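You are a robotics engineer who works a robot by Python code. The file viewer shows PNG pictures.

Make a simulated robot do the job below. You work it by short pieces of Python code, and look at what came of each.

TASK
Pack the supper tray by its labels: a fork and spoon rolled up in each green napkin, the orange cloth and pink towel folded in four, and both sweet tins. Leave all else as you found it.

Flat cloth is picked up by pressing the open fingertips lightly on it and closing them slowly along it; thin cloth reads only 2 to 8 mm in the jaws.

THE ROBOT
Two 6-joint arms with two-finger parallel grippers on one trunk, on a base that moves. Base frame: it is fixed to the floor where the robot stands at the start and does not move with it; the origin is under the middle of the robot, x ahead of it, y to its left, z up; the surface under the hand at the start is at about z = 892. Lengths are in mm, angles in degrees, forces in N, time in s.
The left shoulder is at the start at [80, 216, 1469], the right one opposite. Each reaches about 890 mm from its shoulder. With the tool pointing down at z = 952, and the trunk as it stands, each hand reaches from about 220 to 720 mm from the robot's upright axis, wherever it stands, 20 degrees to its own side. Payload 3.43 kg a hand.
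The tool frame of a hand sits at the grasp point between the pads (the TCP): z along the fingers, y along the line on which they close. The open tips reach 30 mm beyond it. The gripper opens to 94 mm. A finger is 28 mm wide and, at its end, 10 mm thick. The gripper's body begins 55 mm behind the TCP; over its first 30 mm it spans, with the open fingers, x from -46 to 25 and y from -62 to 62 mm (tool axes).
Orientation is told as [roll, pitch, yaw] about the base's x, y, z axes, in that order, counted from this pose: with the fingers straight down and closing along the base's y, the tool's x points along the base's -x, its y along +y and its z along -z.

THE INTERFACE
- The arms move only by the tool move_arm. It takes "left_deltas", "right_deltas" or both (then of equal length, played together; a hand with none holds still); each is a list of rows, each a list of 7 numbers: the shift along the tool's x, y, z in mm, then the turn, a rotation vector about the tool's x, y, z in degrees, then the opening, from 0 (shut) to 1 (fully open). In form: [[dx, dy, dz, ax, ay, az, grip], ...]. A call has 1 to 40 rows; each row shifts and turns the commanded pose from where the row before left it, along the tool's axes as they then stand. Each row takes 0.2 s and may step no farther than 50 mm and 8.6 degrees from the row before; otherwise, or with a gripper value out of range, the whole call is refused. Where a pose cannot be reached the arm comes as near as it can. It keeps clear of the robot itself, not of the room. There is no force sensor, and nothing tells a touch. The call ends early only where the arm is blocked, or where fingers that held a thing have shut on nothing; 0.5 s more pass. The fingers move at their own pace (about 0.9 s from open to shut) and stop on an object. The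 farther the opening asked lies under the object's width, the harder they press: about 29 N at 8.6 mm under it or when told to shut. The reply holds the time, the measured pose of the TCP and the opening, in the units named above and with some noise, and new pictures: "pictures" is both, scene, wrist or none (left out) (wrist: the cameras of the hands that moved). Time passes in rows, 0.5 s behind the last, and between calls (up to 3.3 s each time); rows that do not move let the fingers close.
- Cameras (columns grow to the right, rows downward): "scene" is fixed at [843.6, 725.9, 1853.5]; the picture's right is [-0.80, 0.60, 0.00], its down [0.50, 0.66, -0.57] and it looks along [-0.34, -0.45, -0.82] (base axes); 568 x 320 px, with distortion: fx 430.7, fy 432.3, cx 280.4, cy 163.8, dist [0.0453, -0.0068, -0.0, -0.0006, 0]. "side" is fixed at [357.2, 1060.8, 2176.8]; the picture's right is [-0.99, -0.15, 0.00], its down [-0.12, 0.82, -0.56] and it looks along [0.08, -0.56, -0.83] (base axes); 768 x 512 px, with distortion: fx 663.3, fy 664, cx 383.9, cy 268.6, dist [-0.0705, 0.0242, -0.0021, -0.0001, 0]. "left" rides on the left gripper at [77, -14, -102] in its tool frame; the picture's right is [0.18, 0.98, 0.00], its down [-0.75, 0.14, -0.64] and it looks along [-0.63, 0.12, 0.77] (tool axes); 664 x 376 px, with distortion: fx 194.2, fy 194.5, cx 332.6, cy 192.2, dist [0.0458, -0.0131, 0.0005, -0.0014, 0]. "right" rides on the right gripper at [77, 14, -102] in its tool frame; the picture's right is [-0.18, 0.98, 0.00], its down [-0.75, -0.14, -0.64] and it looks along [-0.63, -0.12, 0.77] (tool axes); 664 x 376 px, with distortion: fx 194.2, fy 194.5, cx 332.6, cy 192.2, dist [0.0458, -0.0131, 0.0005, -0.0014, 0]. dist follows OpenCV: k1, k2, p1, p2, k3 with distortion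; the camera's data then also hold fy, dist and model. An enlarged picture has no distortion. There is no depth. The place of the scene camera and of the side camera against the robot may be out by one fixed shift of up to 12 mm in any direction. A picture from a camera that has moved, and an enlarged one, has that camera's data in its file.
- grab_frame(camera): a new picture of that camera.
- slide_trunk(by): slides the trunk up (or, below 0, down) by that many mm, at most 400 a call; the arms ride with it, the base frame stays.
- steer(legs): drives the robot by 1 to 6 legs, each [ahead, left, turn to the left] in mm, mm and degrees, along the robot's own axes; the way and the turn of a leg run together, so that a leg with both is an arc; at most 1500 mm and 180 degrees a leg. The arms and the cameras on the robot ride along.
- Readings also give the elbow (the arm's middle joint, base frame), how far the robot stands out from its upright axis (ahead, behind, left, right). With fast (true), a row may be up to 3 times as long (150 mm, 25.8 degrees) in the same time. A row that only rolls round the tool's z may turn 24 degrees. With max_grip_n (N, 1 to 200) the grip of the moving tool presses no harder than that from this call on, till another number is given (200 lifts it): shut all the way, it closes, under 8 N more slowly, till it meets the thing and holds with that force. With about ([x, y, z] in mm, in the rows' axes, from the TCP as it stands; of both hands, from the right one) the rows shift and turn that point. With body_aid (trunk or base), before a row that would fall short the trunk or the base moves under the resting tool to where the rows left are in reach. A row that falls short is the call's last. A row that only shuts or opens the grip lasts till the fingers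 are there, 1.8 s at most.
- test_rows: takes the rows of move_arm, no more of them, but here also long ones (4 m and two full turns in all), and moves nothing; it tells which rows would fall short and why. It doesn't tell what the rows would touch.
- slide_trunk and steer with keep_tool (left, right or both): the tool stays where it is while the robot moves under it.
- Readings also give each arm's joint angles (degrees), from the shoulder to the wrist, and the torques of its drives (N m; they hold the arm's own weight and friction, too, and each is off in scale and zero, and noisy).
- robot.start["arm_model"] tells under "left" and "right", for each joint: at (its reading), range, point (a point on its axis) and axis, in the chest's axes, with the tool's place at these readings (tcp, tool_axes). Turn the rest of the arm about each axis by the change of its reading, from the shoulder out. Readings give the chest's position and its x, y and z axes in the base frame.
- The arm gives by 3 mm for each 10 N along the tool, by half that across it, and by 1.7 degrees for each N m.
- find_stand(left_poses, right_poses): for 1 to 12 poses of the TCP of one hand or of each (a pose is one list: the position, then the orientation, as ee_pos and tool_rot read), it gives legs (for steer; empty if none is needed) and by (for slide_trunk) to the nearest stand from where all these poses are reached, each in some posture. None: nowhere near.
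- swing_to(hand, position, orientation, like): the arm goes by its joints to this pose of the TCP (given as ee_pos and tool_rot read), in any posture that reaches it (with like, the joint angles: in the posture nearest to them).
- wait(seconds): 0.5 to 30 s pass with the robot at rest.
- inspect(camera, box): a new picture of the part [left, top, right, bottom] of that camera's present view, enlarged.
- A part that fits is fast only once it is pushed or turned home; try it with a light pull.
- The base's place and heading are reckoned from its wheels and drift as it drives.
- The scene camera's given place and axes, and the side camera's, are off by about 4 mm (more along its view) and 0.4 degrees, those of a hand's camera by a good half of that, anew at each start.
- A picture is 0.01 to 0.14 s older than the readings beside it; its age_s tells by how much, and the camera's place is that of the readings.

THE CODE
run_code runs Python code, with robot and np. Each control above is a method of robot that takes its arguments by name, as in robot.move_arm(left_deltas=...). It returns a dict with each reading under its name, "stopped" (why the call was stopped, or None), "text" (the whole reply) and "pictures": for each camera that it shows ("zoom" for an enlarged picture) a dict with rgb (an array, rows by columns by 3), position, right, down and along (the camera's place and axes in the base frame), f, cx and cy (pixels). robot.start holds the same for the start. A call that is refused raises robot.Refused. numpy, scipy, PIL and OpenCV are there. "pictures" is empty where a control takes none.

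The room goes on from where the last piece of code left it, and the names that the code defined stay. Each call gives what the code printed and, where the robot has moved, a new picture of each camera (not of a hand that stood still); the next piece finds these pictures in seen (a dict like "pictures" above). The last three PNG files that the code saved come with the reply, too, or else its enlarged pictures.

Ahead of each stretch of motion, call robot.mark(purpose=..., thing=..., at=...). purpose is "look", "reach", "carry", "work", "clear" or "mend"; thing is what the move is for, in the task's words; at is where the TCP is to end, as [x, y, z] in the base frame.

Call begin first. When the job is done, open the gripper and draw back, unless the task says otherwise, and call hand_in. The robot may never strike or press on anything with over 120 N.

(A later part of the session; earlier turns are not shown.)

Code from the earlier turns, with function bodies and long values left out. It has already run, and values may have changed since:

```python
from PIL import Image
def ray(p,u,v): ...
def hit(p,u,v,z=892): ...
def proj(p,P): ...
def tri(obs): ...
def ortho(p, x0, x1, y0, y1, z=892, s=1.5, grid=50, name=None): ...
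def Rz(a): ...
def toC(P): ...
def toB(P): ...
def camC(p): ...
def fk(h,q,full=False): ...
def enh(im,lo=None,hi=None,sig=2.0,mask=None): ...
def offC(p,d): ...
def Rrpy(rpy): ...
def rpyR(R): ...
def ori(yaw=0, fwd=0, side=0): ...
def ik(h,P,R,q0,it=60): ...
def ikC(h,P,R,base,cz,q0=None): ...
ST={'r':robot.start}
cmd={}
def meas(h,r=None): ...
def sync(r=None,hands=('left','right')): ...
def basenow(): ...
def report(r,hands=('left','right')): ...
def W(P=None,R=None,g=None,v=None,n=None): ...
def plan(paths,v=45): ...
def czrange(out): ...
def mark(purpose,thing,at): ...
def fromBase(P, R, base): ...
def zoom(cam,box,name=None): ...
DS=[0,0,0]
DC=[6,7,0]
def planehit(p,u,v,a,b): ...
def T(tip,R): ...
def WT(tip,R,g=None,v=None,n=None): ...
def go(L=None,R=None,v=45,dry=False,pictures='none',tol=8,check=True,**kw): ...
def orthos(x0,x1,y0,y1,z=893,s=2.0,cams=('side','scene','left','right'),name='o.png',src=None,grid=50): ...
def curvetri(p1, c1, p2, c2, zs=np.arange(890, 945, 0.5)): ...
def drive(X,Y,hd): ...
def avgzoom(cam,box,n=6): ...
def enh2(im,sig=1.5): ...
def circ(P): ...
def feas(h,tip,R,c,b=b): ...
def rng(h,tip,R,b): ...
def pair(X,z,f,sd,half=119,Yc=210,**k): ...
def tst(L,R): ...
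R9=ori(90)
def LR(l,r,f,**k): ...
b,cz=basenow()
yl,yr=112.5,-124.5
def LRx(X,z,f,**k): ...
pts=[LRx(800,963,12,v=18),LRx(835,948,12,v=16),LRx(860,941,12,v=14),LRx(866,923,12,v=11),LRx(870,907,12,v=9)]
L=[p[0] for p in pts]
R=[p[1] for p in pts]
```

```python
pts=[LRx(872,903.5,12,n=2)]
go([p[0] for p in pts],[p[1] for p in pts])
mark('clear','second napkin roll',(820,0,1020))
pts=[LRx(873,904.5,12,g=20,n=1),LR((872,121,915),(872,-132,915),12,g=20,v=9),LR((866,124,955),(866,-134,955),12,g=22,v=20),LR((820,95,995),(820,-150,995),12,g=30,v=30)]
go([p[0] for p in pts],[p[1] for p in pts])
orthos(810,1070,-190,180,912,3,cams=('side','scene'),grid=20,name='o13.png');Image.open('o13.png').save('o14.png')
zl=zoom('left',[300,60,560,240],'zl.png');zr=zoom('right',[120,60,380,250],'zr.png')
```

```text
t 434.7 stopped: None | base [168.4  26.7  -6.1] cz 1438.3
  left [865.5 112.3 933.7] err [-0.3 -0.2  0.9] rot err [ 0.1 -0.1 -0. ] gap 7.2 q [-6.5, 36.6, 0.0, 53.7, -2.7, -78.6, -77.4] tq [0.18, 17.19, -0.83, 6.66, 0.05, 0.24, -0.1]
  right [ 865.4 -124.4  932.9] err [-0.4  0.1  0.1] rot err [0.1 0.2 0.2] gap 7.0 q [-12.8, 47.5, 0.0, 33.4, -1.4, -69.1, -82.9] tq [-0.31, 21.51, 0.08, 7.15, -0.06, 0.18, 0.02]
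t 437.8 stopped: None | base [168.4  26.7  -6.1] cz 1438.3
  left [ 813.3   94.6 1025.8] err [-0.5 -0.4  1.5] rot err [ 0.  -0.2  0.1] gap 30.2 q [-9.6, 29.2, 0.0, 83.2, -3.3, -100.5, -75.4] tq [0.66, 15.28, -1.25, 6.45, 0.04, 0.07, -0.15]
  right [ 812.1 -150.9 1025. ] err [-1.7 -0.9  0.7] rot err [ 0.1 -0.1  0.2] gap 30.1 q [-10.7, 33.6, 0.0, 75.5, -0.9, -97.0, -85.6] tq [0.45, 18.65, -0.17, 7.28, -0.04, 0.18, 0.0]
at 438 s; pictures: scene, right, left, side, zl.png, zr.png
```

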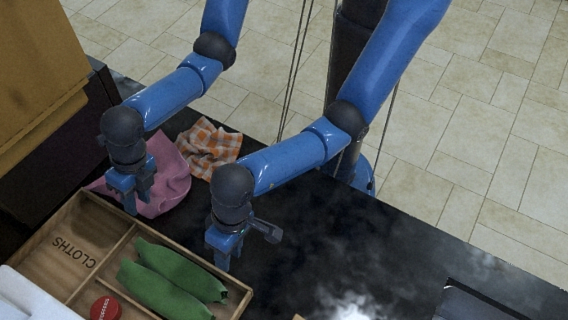

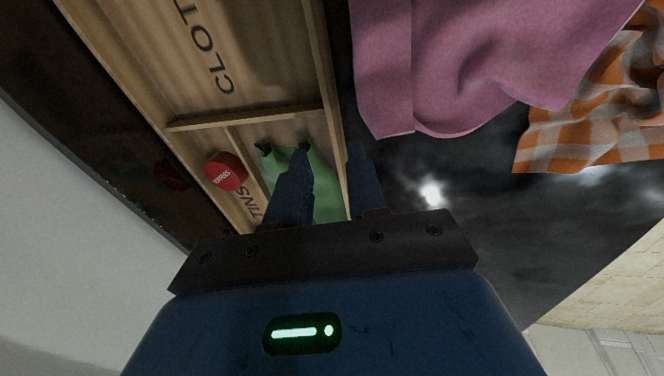

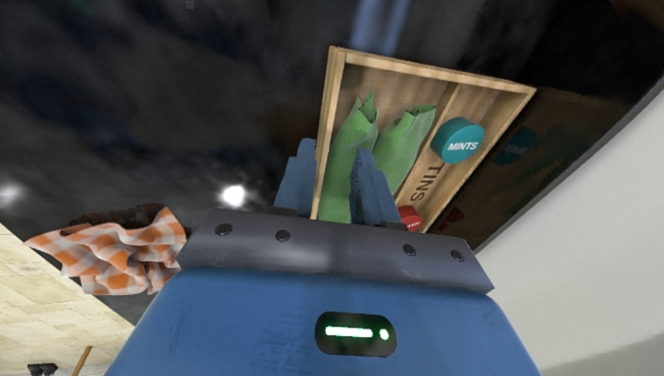

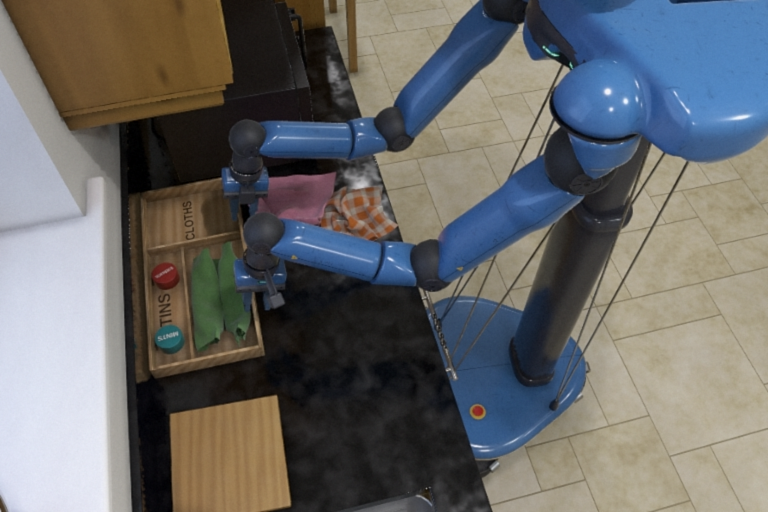

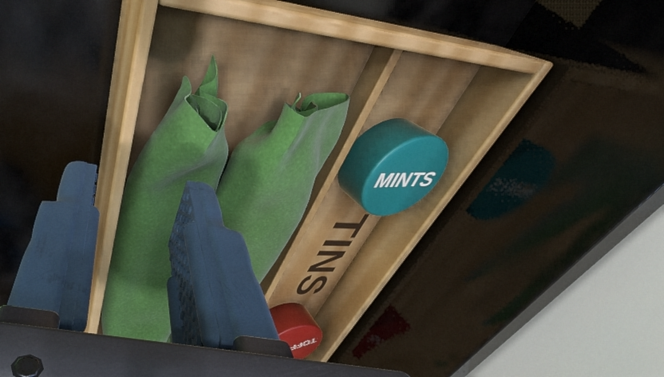

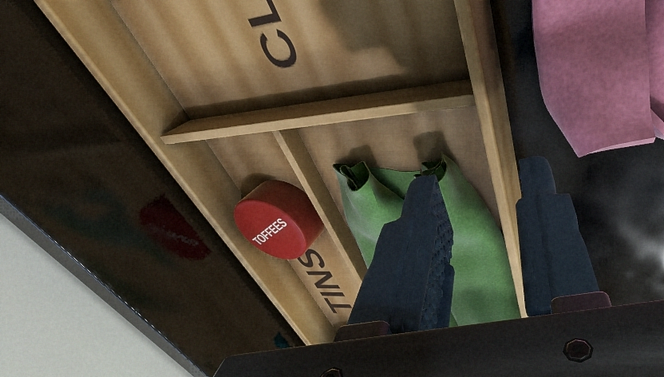

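```python
zr=zoom('right',[340,0,664,185],'zr.png');zc=zoom('scene',[60,100,220,228],'zc.png');zs=zoom('side',[140,0,400,260],'zs.png')
pr=camC(zr);pc=offC(zc,DC);ps=offC(zs,DS)
```

```text
at 438 s; pictures: zr.png, zc.png, zs.png
```

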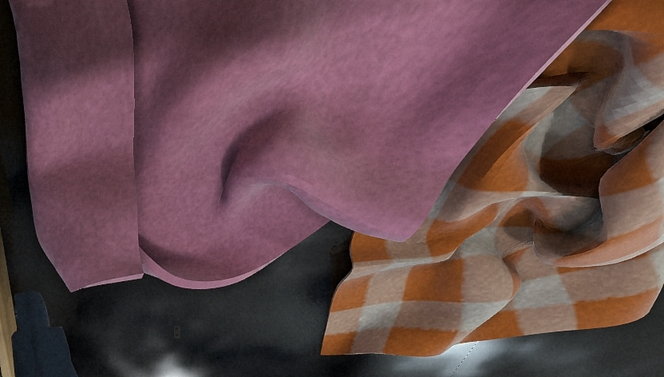

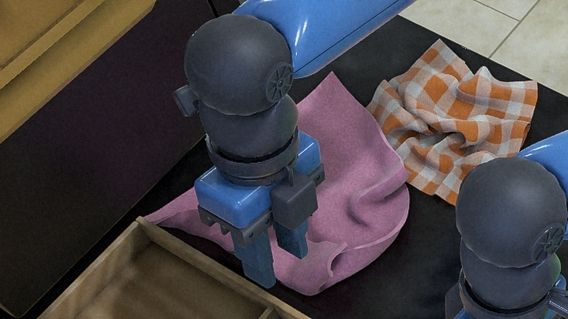

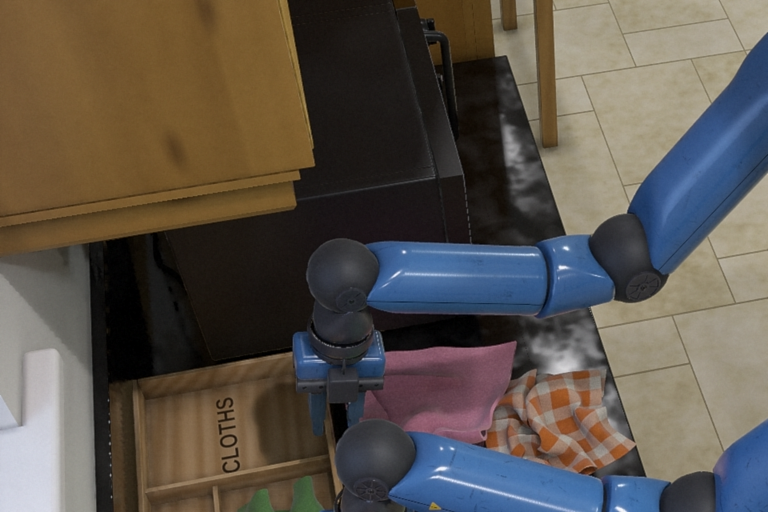

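```python
zc2=zoom('scene',[50,40,170,160],'zc.png');zs2=zoom('side',[250,60,350,190],'zs.png')
im=np.array(Image.open('zc.png')).astype(float);Image.fromarray((255*(im/255)**0.55).astype('uint8')).save('zc.png')
im=np.array(Image.open('zs.png')).astype(float);Image.fromarray((255*(im/255)**0.55).astype('uint8')).save('zs.png')
```

```text
at 438 s; pictures: zc.png, zs.png
```

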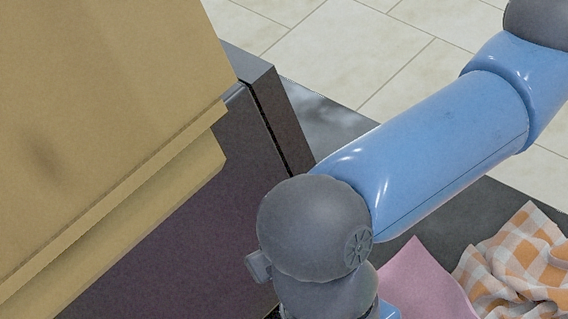

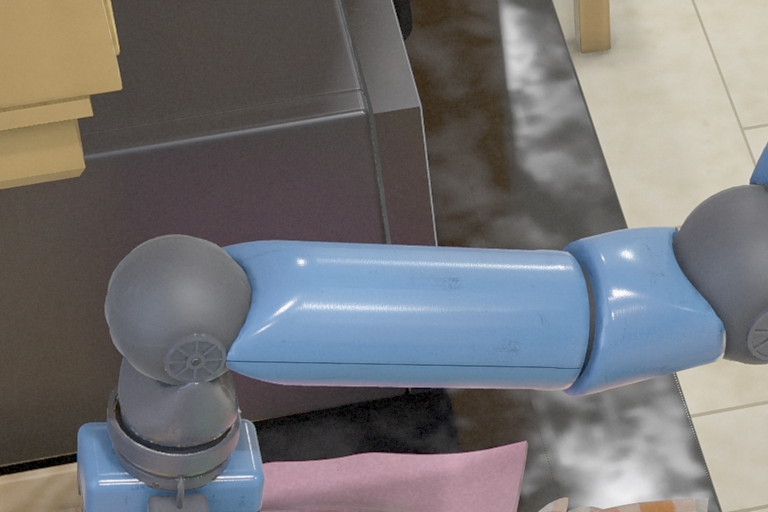

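```python
pc2=offC(zc2,DC);ps2=offC(zs2,DS)
print('mw top front',tri([(pc2,275,65),(ps2,420,106)]))
print('mw top seam',tri([(pc2,247,83),(ps2,368,111)]))
print('mw bottom', hit(ps2,410,392,900),hit(ps2,0,467,900))
print('P3',tri([(pr,142,275),(pc,348,243)]))
print('P3 curl',tri([(pr,73,291),(pc,332,262)]))
print('near bump',tri([(pr,402,241),(pc,403,168)]))
print('P1',tri([(pc,332,71),(ps,516,341)]))
orthos(700,850,-400,-120,915,5,cams=('side','scene','right'),grid=20,name='o15.png');Image.open('o15.png').save('o16.png')
```

```text
mw top front (array([ 616.2, -370.9, 1151.8]), [1.2, 1.2])
mw top seam (array([ 646.8, -372.3, 1153.9]), [2.0, 2.0])
mw bottom [ 644.3 -385.7  900. ] [ 918.7 -381.6  900. ]
P3 (array([ 752.1, -144.2,  941.4]), [1.0, 1.0])
P3 curl (array([ 781.6, -140.9,  948.6]), [4.0, 4.0])
near bump (array([ 656.2, -150.8,  943.3]), [1.6, 1.6])
P1 (array([ 576.5, -319.1,  907.7]), [2.0, 2.0])
at 438 s; pictures: none, as the robot has not moved
```

View /workdir/runs/start0/o16.png

```text
read_image /workdir/runs/start0/o16.png failed: ret.returncode=1, ret.stderr=b'convert: the picture is 4200x750 pixels; each side may be at most 4096\n'
```

```python
RL3=ori(-86,0,-25);RR2=ori(100,0,-15)
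mark('reach','pink towel',T((760,-160,930),RL3))
L=[WT((775,-60,995),ori(-88,6,-14),36),WT((758,-148,962),RL3,36)]
R=[WT((800,-250,1000),ori(96,6,-8),40),WT((792,-282,995),RR2,40)]
print(tst(L,R));go(L,R,tol=10)
zl=zoom('left',[220,70,450,230],'zl.png');zr=zoom('right',[200,0,500,200],'zr.png');zc=zoom('scene',[70,150,200,228],'zc.png')
```

```text
every row is in reach
t 440.4 stopped: None | base [168.4  26.6  -6.1] cz 1438.3
  left [ 757.7 -135.4  990. ] err [-0.3 -0.1  0.8] rot err [ 0.  -0.1 -0.1] gap 34.2 q [-24.2, 35.7, 0.0, 62.8, 21.4, -85.7, -55.2] tq [0.34, 18.01, -1.12, 6.01, 0.51, 0.24, -0.11]
  right [ 791.7 -274.1 1024.2] err [-0.3  0.1  0.2] rot err [ 0.1 -0.3  0.1] gap 41.0 q [-3.4, 37.0, 0.0, 68.9, -15.4, -104.3, -106.6] tq [0.14, 19.68, -0.14, 7.28, -0.32, -0.04, 0.02]
at 440 s; pictures: scene, right, left, side, zl.png, zr.png, zc.png
```

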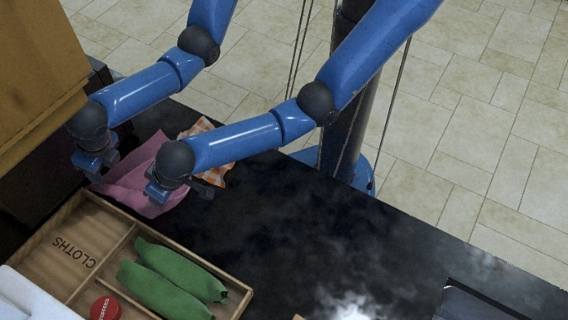

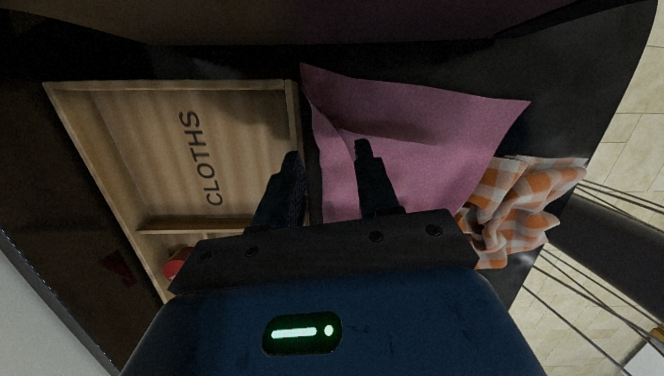

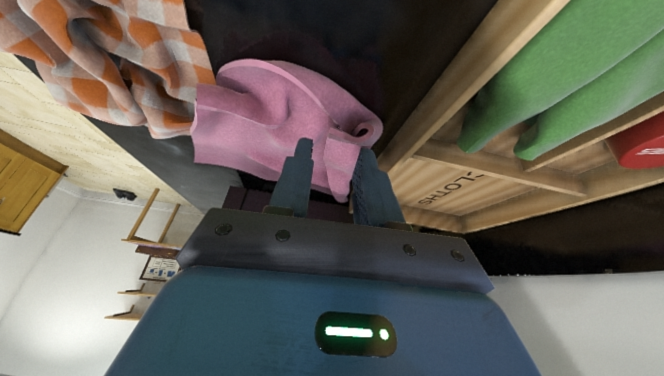

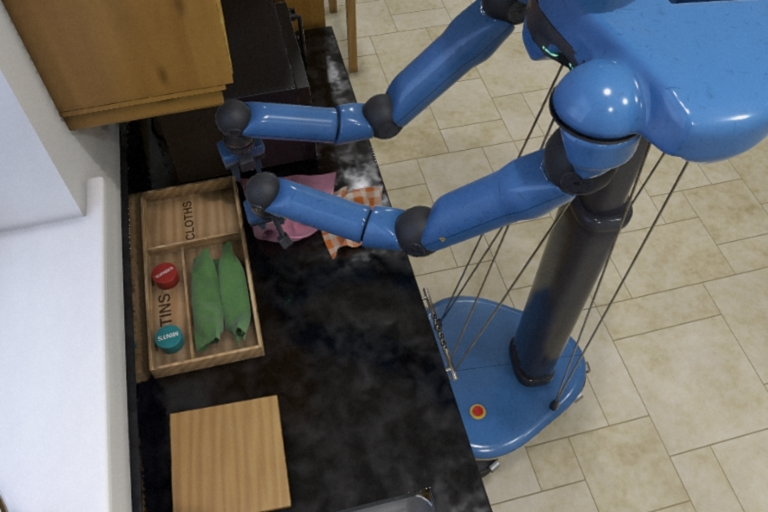

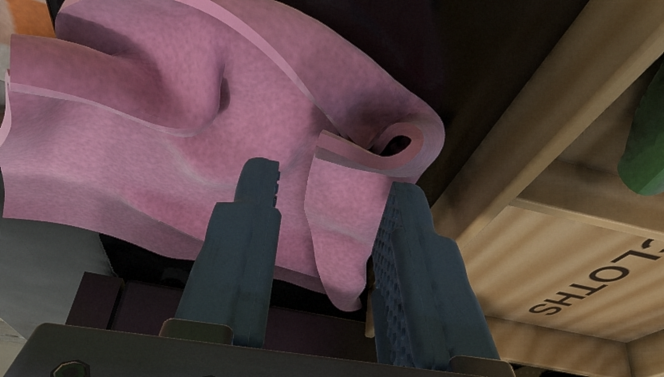

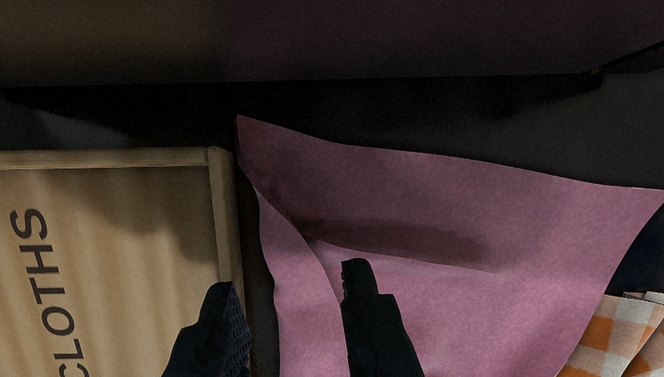

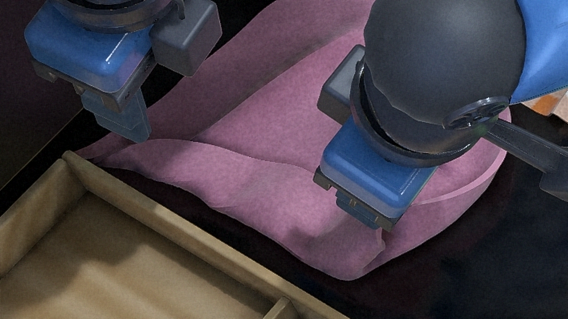

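```python
pl=camC(zl)
print('P3',tri([(pl,317,146),(pr,142,275),(pc,348,243)]))
def match(pa,pts,pb,poly):
    poly=np.array(poly,float);dense=np.vstack([np.linspace(poly[i],poly[i+1],40) for i in range(len(poly)-1)])
    for u,v in pts:
        best=min((tri([(pa,u,v),(pb,*d)]) for d in dense),key=lambda t:t[1][0])
        print((u,v),best)
print('free edge');match(pr,[(139,230),(136,180),(135,100),(130,20)],pl,[(317,146),(308,180),(305,205),(312,260),(330,300)])
print('left hem');match(pr,[(150,272),(170,281),(200,285),(240,279)],pl,[(200,5),(240,30),(280,62),(312,100),(335,130)])
print('loop top',tri([(pl,412,168),(pr,73,291)]))
```

```text
P3 (array([ 751.7, -144.2,  940.6]), [0.6, 1.3, 0.8])
free edge
(139, 230) (array([ 758.8, -174.7,  966.6]), [0.0, 0.0])
(136, 180) (array([ 759.9, -189.5,  954.6]), [0.0, 0.0])
(135, 100) (array([ 757. , -209.3,  895.2]), [0.0, 0.0])
(130, 20) (array([ 759.5, -237.5,  876.3]), [0.0, 0.0])
left hem
(150, 272) (array([ 747.5, -139. ,  926.7]), [0.0, 0.0])
(170, 281) (array([ 736.8, -131.7,  923.8]), [0.0, 0.0])
(200, 285) (array([ 721. , -125.9,  919.3]), [0.0, 0.0])
(240, 279) (array([ 703.6, -125.2,  914.1]), [2.5, 2.5])
loop top (array([ 784.8, -140. ,  943.3]), [0.8, 0.8])
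at 440 s; pictures: none, as the robot has not moved
```

```python
go([WT((758,-153,945),RL3,28,v=12),WT((758,-158,927),RL3,28,v=9)])
zoom('left',[260,100,420,210],'zl0.png')
go([W(g=0,n=1)],max_grip_n=15)
zoom('left',[220,70,450,230],'zl.png');zoom('scene',[120,170,200,228],'zc.png')
```

```text
t 441.9 stopped: None | base [168.5  26.7  -6.1] cz 1438.3
  left [ 758.1 -144.9  955.4] err [0.1 0.5 1.2] rot err [ 0.  -0.1 -0.1] gap 28.3 q [-25.0, 37.1, 0.0, 54.2, 21.7, -78.6, -57.2] tq [0.14, 17.5, -1.23, 6.64, 0.43, 0.09, -0.02]
t 444.2 stopped: None | base [168.5  26.7  -6.1] cz 1438.3
  left [ 757.5 -144.7  954.8] err [-0.5  0.6  0.6] rot err [ 0.  -0.1  0. ] gap 0.0 q [-25.0, 37.0, 0.0, 54.3, 21.7, -78.6, -57.1] tq [0.0, 18.06, -1.15, 6.48, 0.49, 0.15, -0.14]
at 444 s; pictures: scene, left, side, zl0.png, zl.png, zc.png
```

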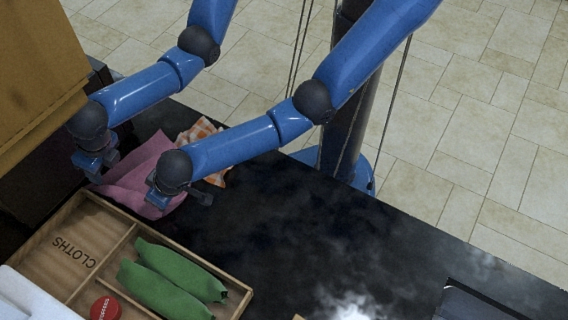

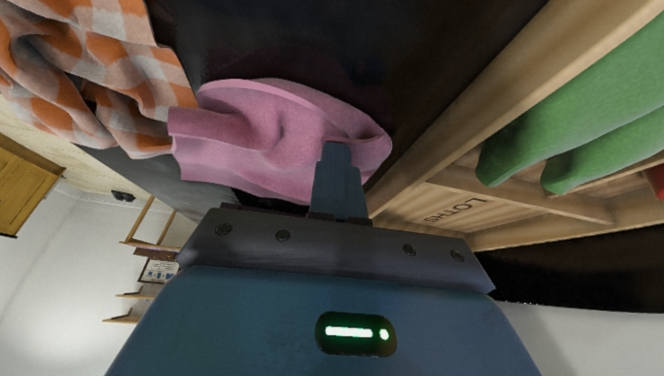

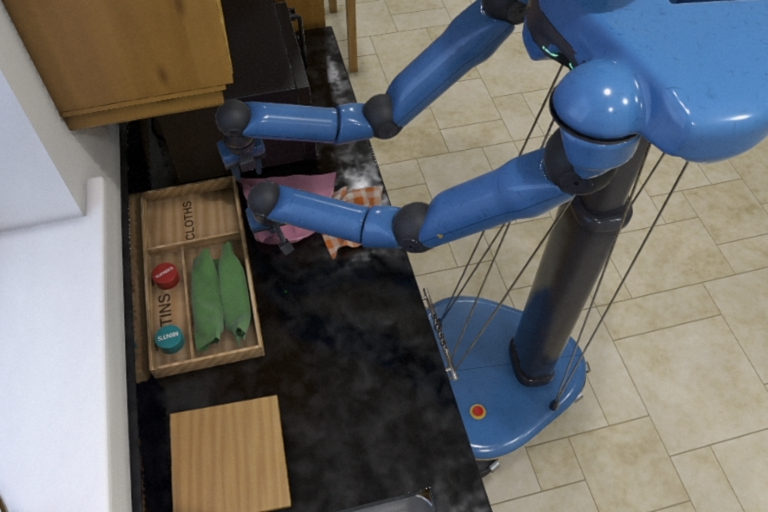

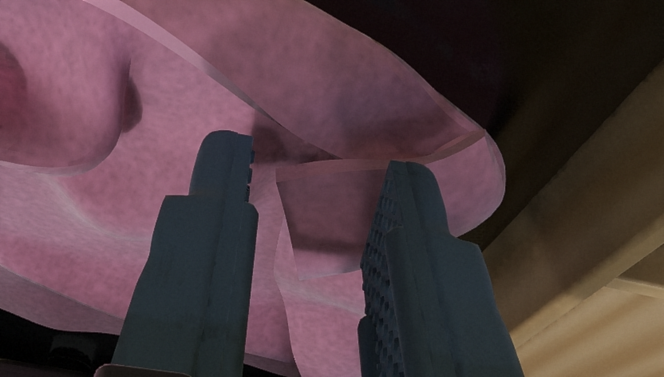

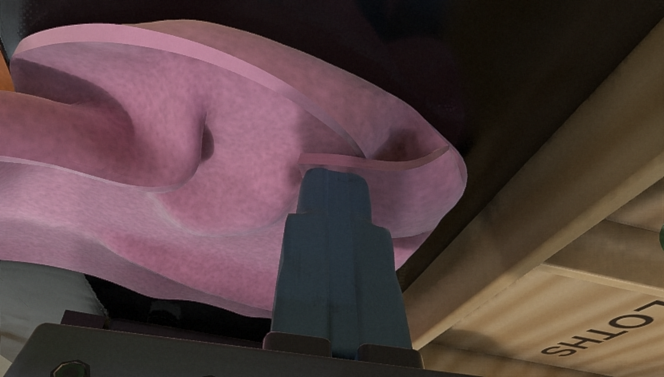

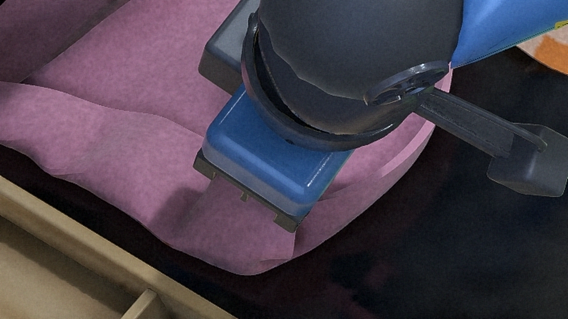

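```python
RSC=Rz(-45)@ori(-90,50)
mark('mend','pink towel',T((762,-156,925),RSC))
L=[WT((756,-152,944),RL3,6,v=14),WT((728,-122,950),RSC,30,v=20)]
print(tst(L,None));go(L,max_grip_n=25)
zl=zoom('left',[200,60,450,230],'zl.png');zc=zoom('scene',[110,160,210,228],'zc.png');zs=zoom('side',[235,190,325,255],'zs.png')
```

```text
every row is in reach
t 446.7 stopped: None | base [168.4  26.8  -6.1] cz 1438.3
  left [ 711.6 -104.6  970.4] err [-0.1  1.2  1.1] rot err [-0.1  0.1  0.1] gap 30.1 q [-28.6, 6.9, 0.0, 93.2, 10.3, -51.1, -103.2] tq [-0.11, 10.26, -1.22, 7.62, 0.16, 0.77, -0.04]
at 447 s; pictures: scene, left, side, zl.png, zc.png, zs.png
```

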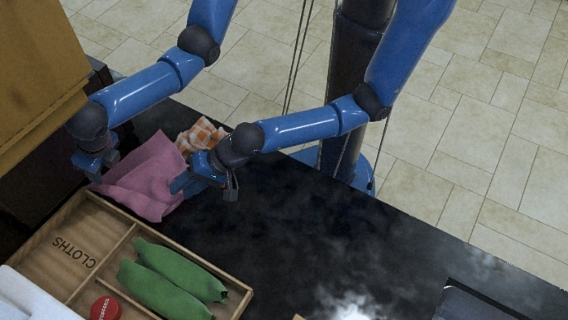

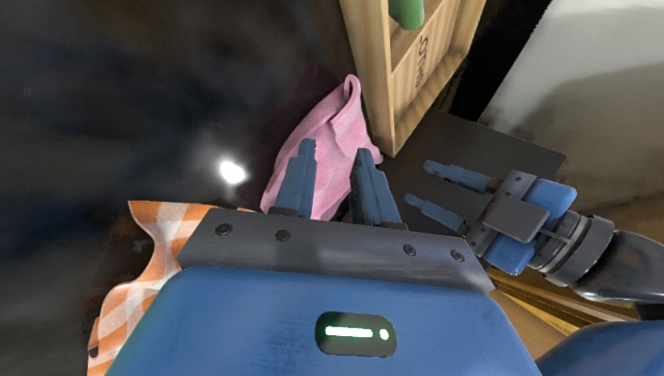

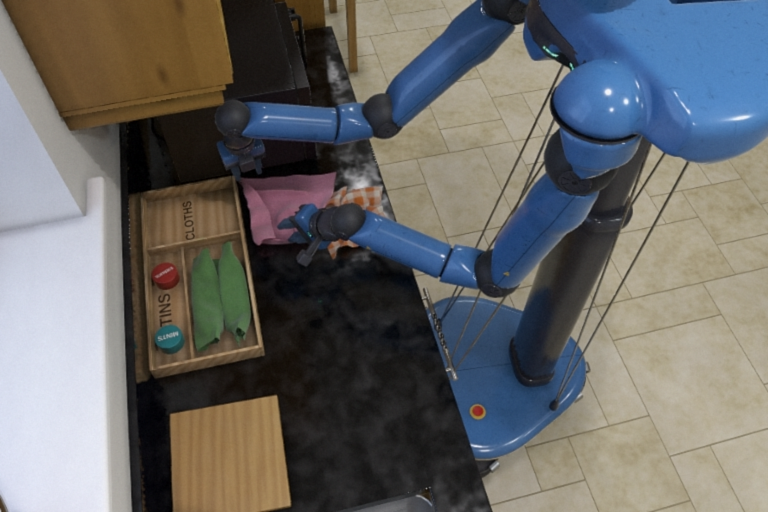

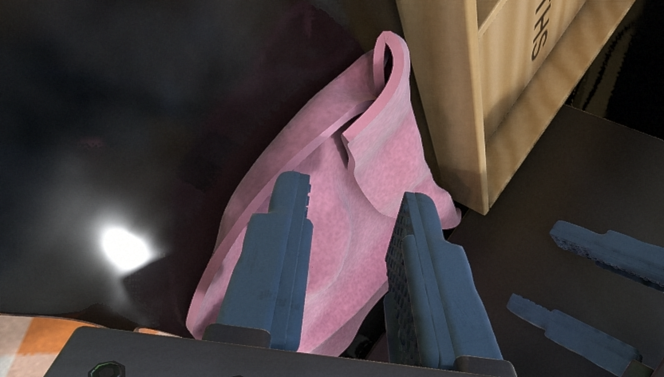

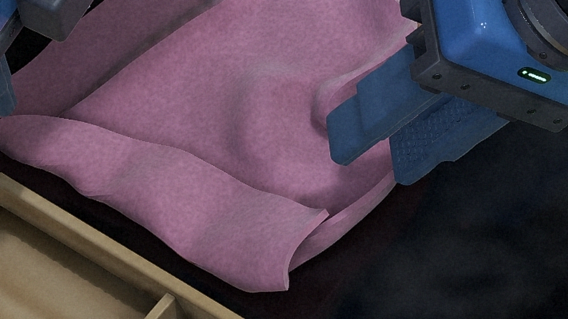

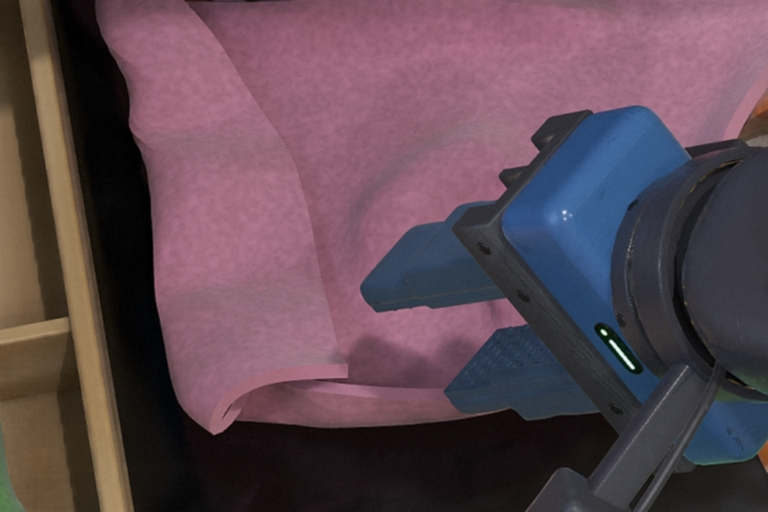

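```python
pl=camC(zl);pc=offC(zc,DC);ps=offC(zs,DS)
print('P3',tri([(pl,345,138),(pc,327,212),(ps,347,371)]),tri([(pl,345,138),(ps,347,371)]))
print('fold',tri([(pl,388,33),(pc,287,290),(ps,215,432)]))
print('hem');match(ps,[(320,388),(350,390),(390,394),(430,396)],pl,[(372,98),(345,115),(315,140),(285,168),(250,210)])
print('free edge');match(ps,[(337,330),(325,290),(312,240),(297,170)],pc,[(327,210),(300,202),(270,192),(230,180),(180,152),(130,134),(70,119)])
```

```text
P3 (array([ 758.6, -134.5,  920.8]), [0.4, 1.3, 1.3]) (array([ 759.3, -135.5,  919.2]), [0.6, 0.6])
fold (array([ 801.6, -127. ,  913.2]), [0.2, 1.0, 0.8])
hem
(320, 388) (array([ 768.6, -132.7,  916.3]), [0.0, 0.0])
(350, 390) (array([ 760. , -132.1,  913.5]), [0.0, 0.0])
(390, 394) (array([ 748.5, -126.7,  914.7]), [0.1, 0.1])
(430, 396) (array([ 736.8, -123.1,  914.8]), [0.0, 0.0])
free edge
(337, 330) (array([ 760.4, -147.5,  923.7]), [0.1, 0.1])
(325, 290) (array([ 761.9, -169.1,  917. ]), [0.0, 0.0])
(312, 240) (array([ 763.4, -199. ,  905.3]), [0.0, 0.0])
(297, 170) (array([ 764.1, -228.6,  904.7]), [0.1, 0.1])
at 447 s; pictures: none, as the robot has not moved
```

```python
RSC=Rz(-12)@ori(-90,45)
L=[WT((750,-150,940),RSC,34,v=16),WT((757,-157,920),RSC,34,v=10),WT((786,-160,920),RSC,34,v=9)]
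print(tst(L,None));go(L)
zl=zoom('left',[250,90,430,210],'zl.png');zc=zoom('scene',[110,160,210,228],'zc.png');zs=zoom('side',[235,190,325,255],'zs.png')
```

```text
every row is in reach
t 449.5 stopped: None | base [168.5  26.7  -6.1] cz 1438.3
  left [ 765.2 -154.9  942.5] err [-0.1  0.7  1.3] rot err [ 0.  -0.   0.1] gap 34.1 q [-39.6, 24.4, 0.0, 65.7, -28.9, -54.0, -46.9] tq [-0.03, 14.92, -1.04, 6.96, -0.4, 0.58, -0.08]
at 450 s; pictures: scene, left, side, zl.png, zc.png, zs.png
```

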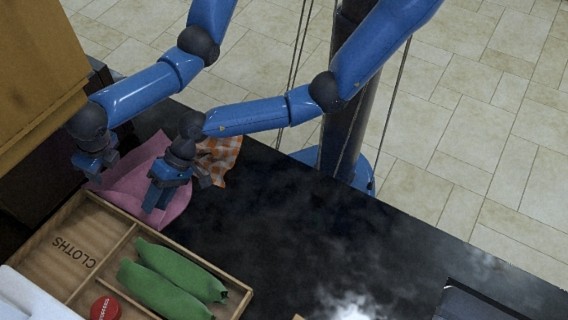

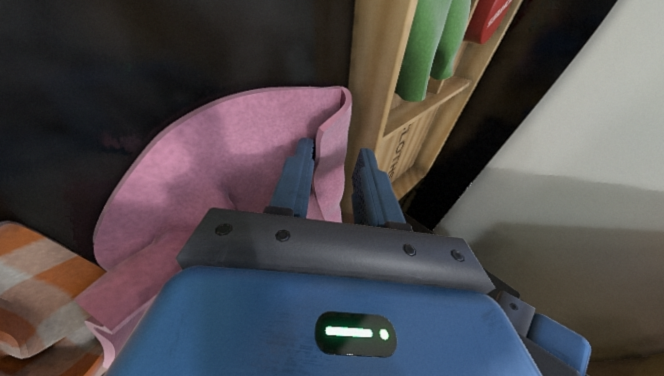

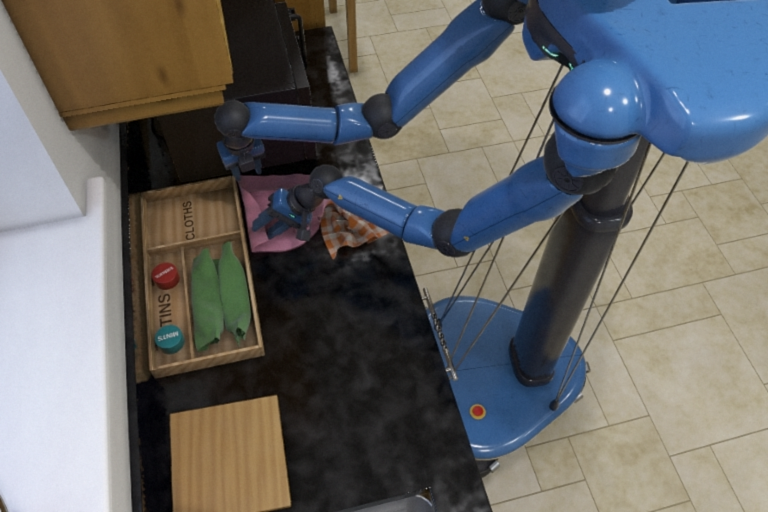

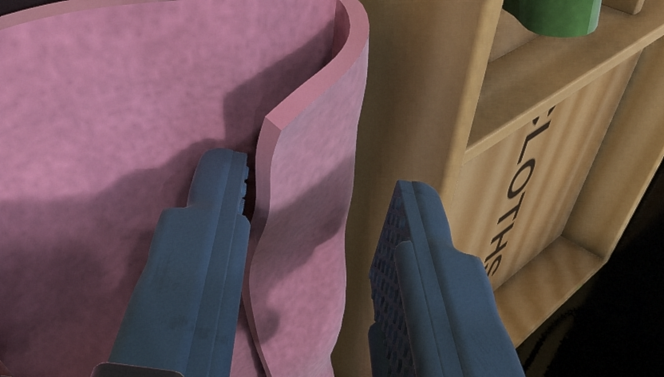

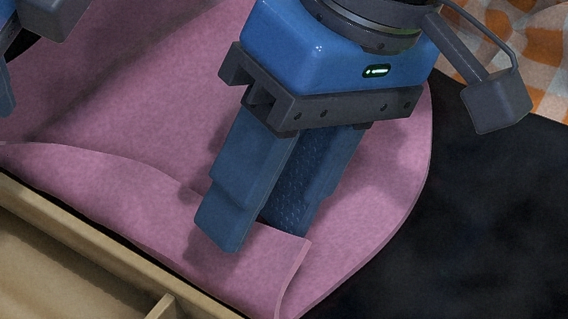

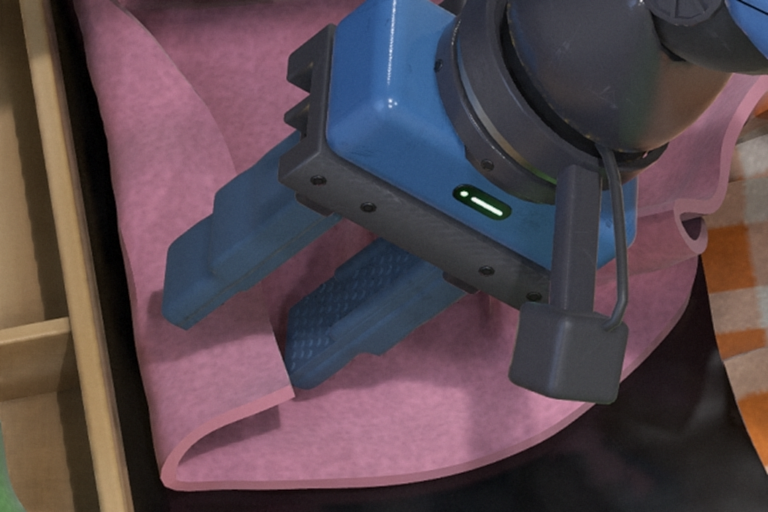

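```python
pl=camC(zl);pc=offC(zc,DC);ps=offC(zs,DS)
print('P3',tri([(pl,272,122),(pc,308,241),(ps,293,392)]))
print('free edge');match(ps,[(283,360),(273,330)],pc,[(308,240),(280,230),(255,221)])
match(ps,[(283,360),(273,330)],pl,[(268,122),(258,160),(256,210),(246,270)])
print('fold',tri([(pl,362,5),(ps,165,483)]))
P,R=meas('left',ST['r']);tip=P+30*R[:,2];print('tip',tip,'lower inner',tip-17*R[:,1],tip+17*R[:,1])
print('finger corner seen',tri([(pl,246,153),(ps,293,383)]))
```

```text
P3 (array([ 776.4, -131.3,  919.5]), [1.6, 2.2, 0.6])
free edge
(283, 360) (array([ 777.8, -140. ,  923.8]), [0.0, 0.0])
(273, 330) (array([ 779.3, -153.6,  921.7]), [0.1, 0.1])
(283, 360) (array([ 778.3, -149.9,  911.3]), [0.0, 0.0])
(273, 330) (array([ 779.8, -164.9,  907.6]), [0.0, 0.0])
fold (array([ 819.8, -120.9,  902.1]), [1.5, 1.5])
tip [ 785.9 -159.3  921.3] lower inner [ 774.2 -156.8  909.3] [ 797.7 -161.8  933.3]
finger corner seen (array([ 776.6, -141.7,  909.7]), [0.0, 0.0])
at 450 s; pictures: none, as the robot has not moved
```

```python
yv=RSC[:,1];c=np.array([802,-149,922.5])
go([WT(c,RSC,34,v=7),WT(c-7*yv,RSC,20,n=2),WT(c-13*yv,RSC,8,n=2),W(g=0,n=1)],max_grip_n=20)
zl=zoom('left',[250,60,430,210],'zl.png');zc=zoom('scene',[110,160,210,228],'zc.png');zs=zoom('side',[235,190,325,255],'zs.png')
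```

```text
t 452.4 stopped: None | base [168.5  26.7  -6.1] cz 1438.3
  left [ 772.8 -142.2  935.4] err [0.5 0.4 0.9] rot err [-0.1  0.2  0.1] gap 2.9 q [-37.9, 24.0, 0.0, 65.3, -27.8, -52.6, -48.4] tq [0.1, 15.11, -0.85, 6.57, -0.44, 0.6, -0.05]
at 452 s; pictures: scene, left, side, zl.png, zc.png, zs.png
```

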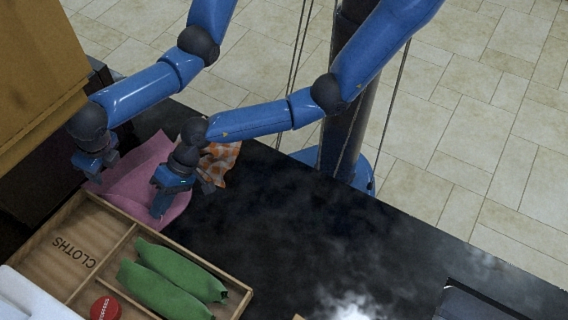

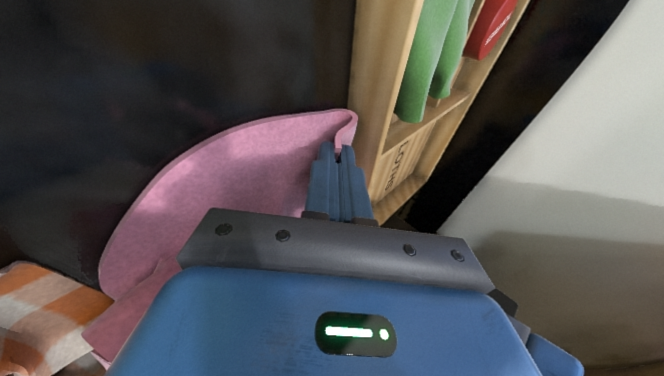

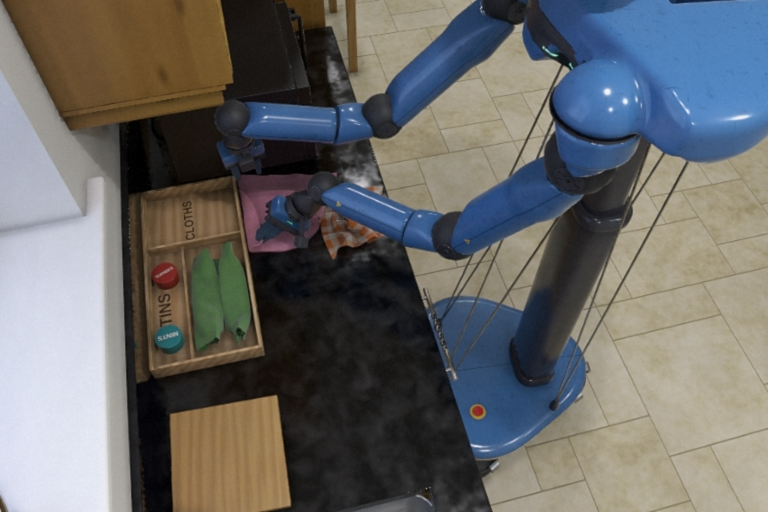

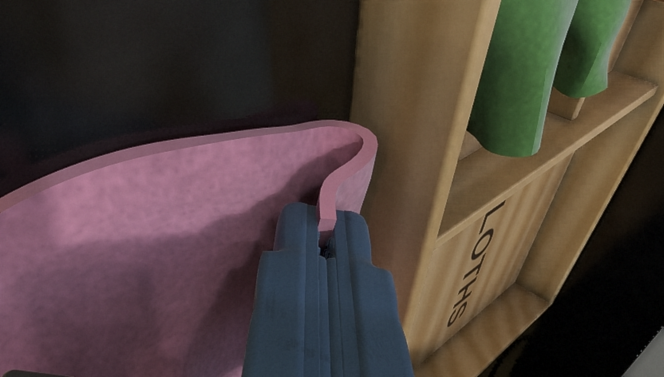

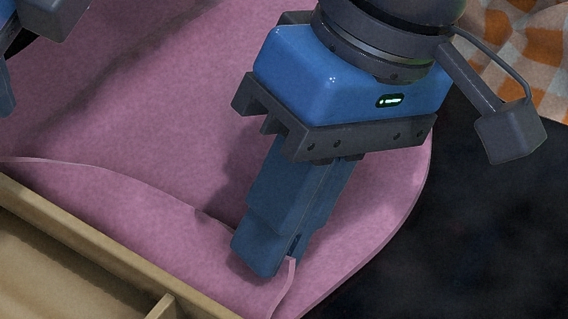

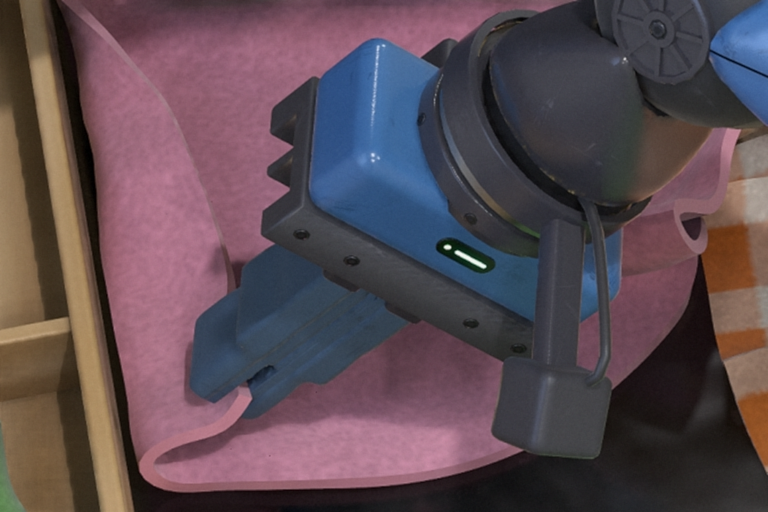

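```python
mark('work','pink towel',(715,-50,1005))
L=[WT((783,-138,935),Rz(-12)@ori(-90,42),v=12),WT((755,-100,965),ori(-92,30,-14),v=18),WT((728,-62,982),ori(-82,22,-20),v=18)]
print(tst(L,None));go(L,max_grip_n=200)
orthos(540,850,-390,-20,898,2.8,cams=('side','scene'),grid=20,name='o17.png')
zr=zoom('right',[230,20,560,220],'zr.png')
```

```text
every row is in reach
t 455.0 stopped: None | base [168.4  26.8  -6.1] cz 1438.3
  left [ 717.   -51.1 1008.3] err [-0.5  0.6  0.2] rot err [-0.  -0.2 -0.3] gap 2.6 q [-23.9, 13.9, 0.0, 99.4, 7.1, -84.5, -55.4] tq [-0.57, 12.56, -1.04, 6.05, 0.08, 0.51, -0.04]
at 455 s; pictures: scene, left, side, zr.png
```

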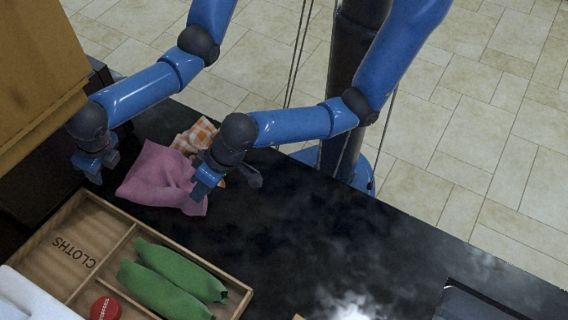

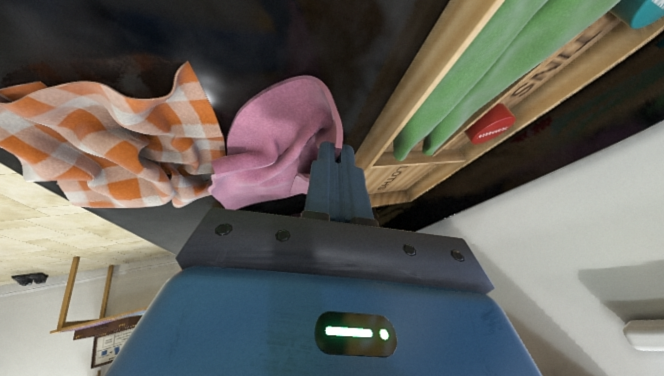

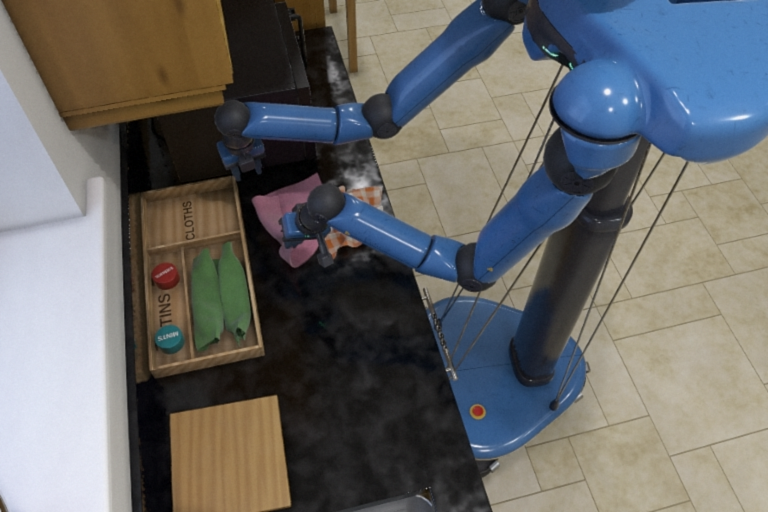

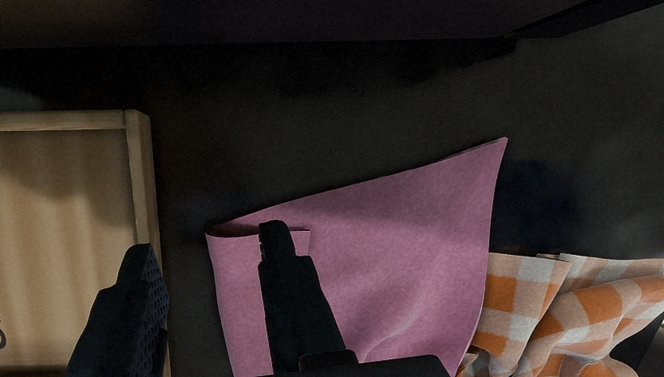

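View /workdir/runs/start0/o17.png

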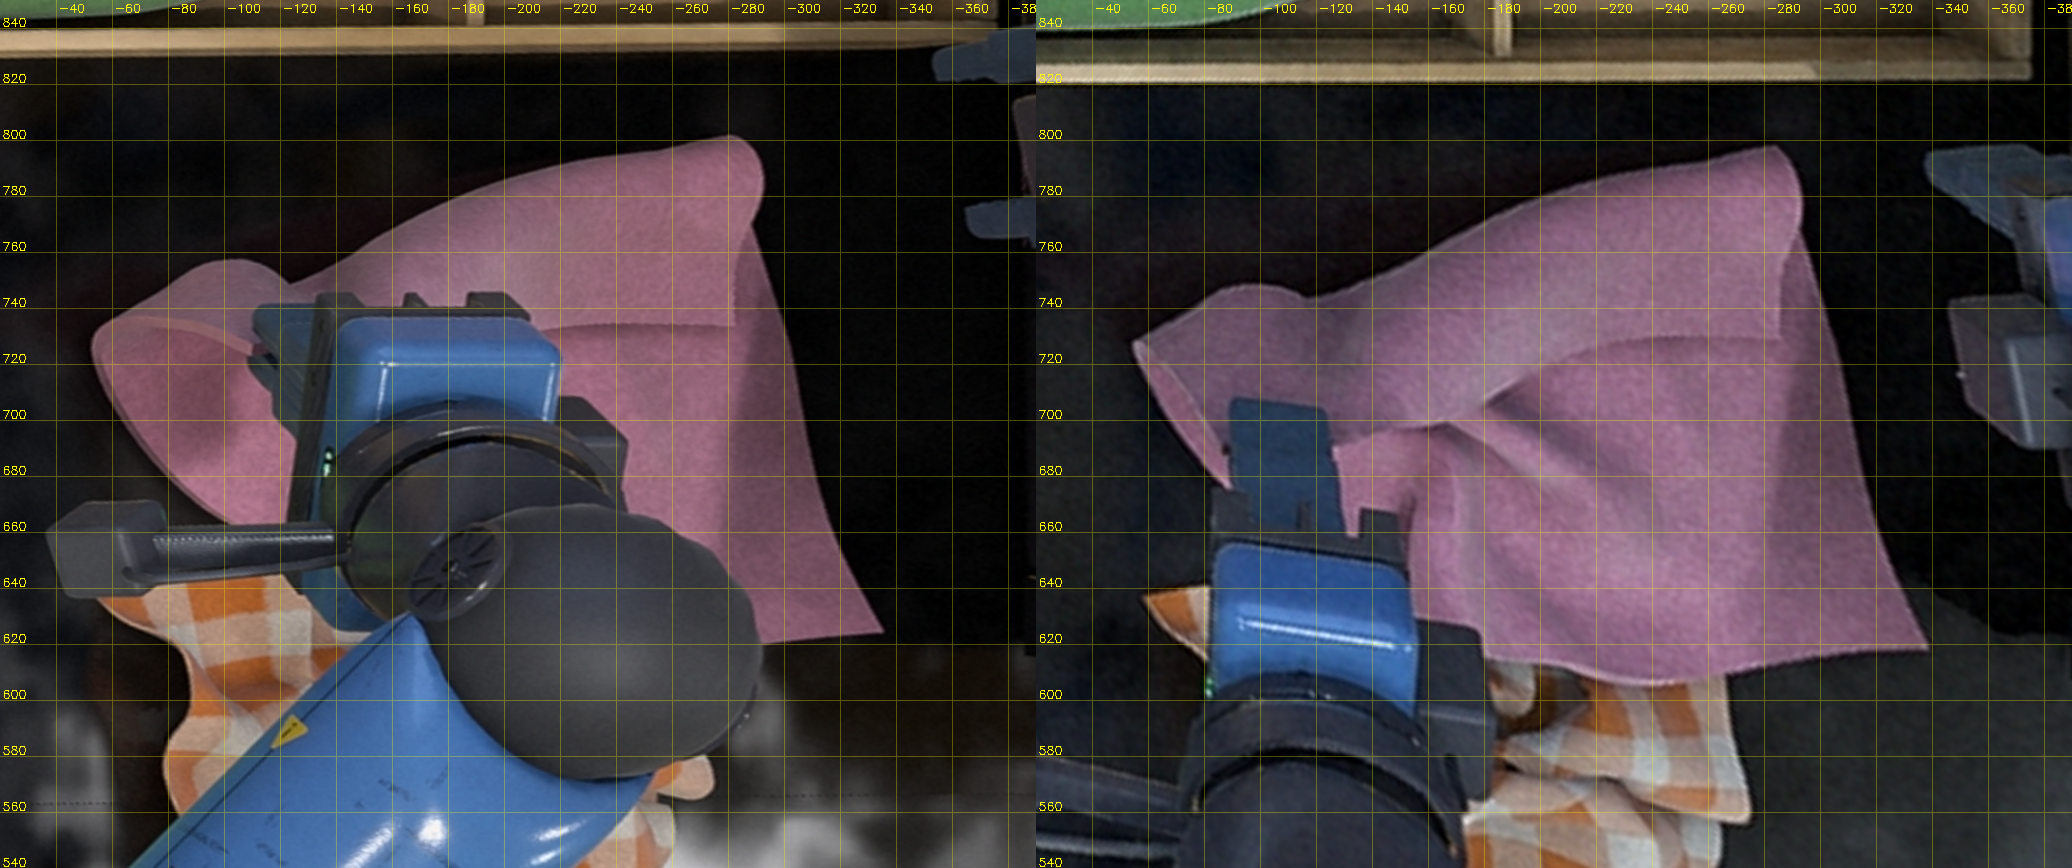

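```python
zr=zoom('right',[310,100,430,180],'zr.png');zc=zoom('scene',[105,130,215,220],'zc.png');zs=zoom('side',[245,165,335,235],'zs.png')
```

```text
at 455 s; pictures: zr.png, zc.png, zs.png
```

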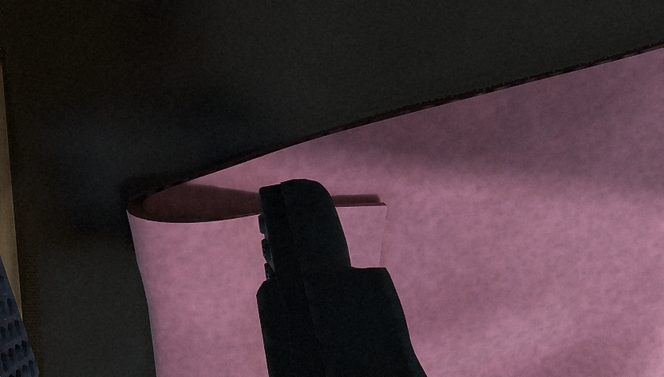

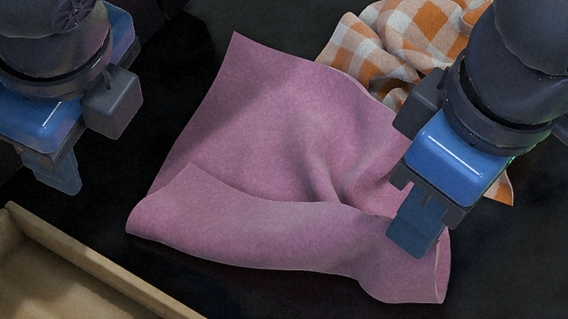

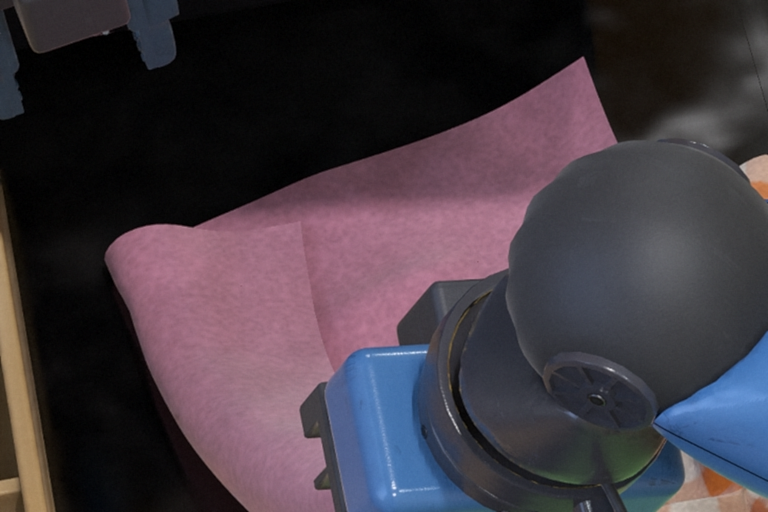

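```python
RS4=Rz(-15)@ori(90,45)
mark('reach','pink towel',T((745,-262,925),RS4))
L=[WT((731,-61,1005),ori(-82,26,-20),v=8),WT((735,-60,1032),ori(-82,30,-20),v=8)]
R=[WT((745,-268,985),Rz(-8)@ori(95,22,-8),38),WT((700,-255,955),RS4,34)]
print(tst(L,R));go(L,R)
zr=zoom('right',[230,60,430,220],'zr.png');zc=zoom('scene',[105,130,215,220],'zc.png');zs=zoom('side',[245,165,335,235],'zs.png')
```

```text
every row is in reach
t 457.2 stopped: None | base [168.4  26.7  -6.1] cz 1438.3
  left [ 720.5  -48.8 1057. ] err [-0.4  0.9  0.6] rot err [-0.  -0.1  0.1] gap 2.6 q [-25.1, 13.1, 0.0, 107.5, 2.9, -85.1, -55.8] tq [0.23, 11.57, -1.07, 5.88, 0.11, 0.69, -0.06]
  right [ 678.6 -249.6  977.1] err [-0.9 -0.1  0.9] rot err [ 0.  -0.2 -0.1] gap 33.9 q [-3.1, -6.7, 0.0, 111.8, -10.0, -61.0, -76.3] tq [0.41, 7.91, -0.18, 7.52, -0.16, 0.68, -0.03]
at 457 s; pictures: scene, right, left, side, zr.png, zc.png, zs.png
```

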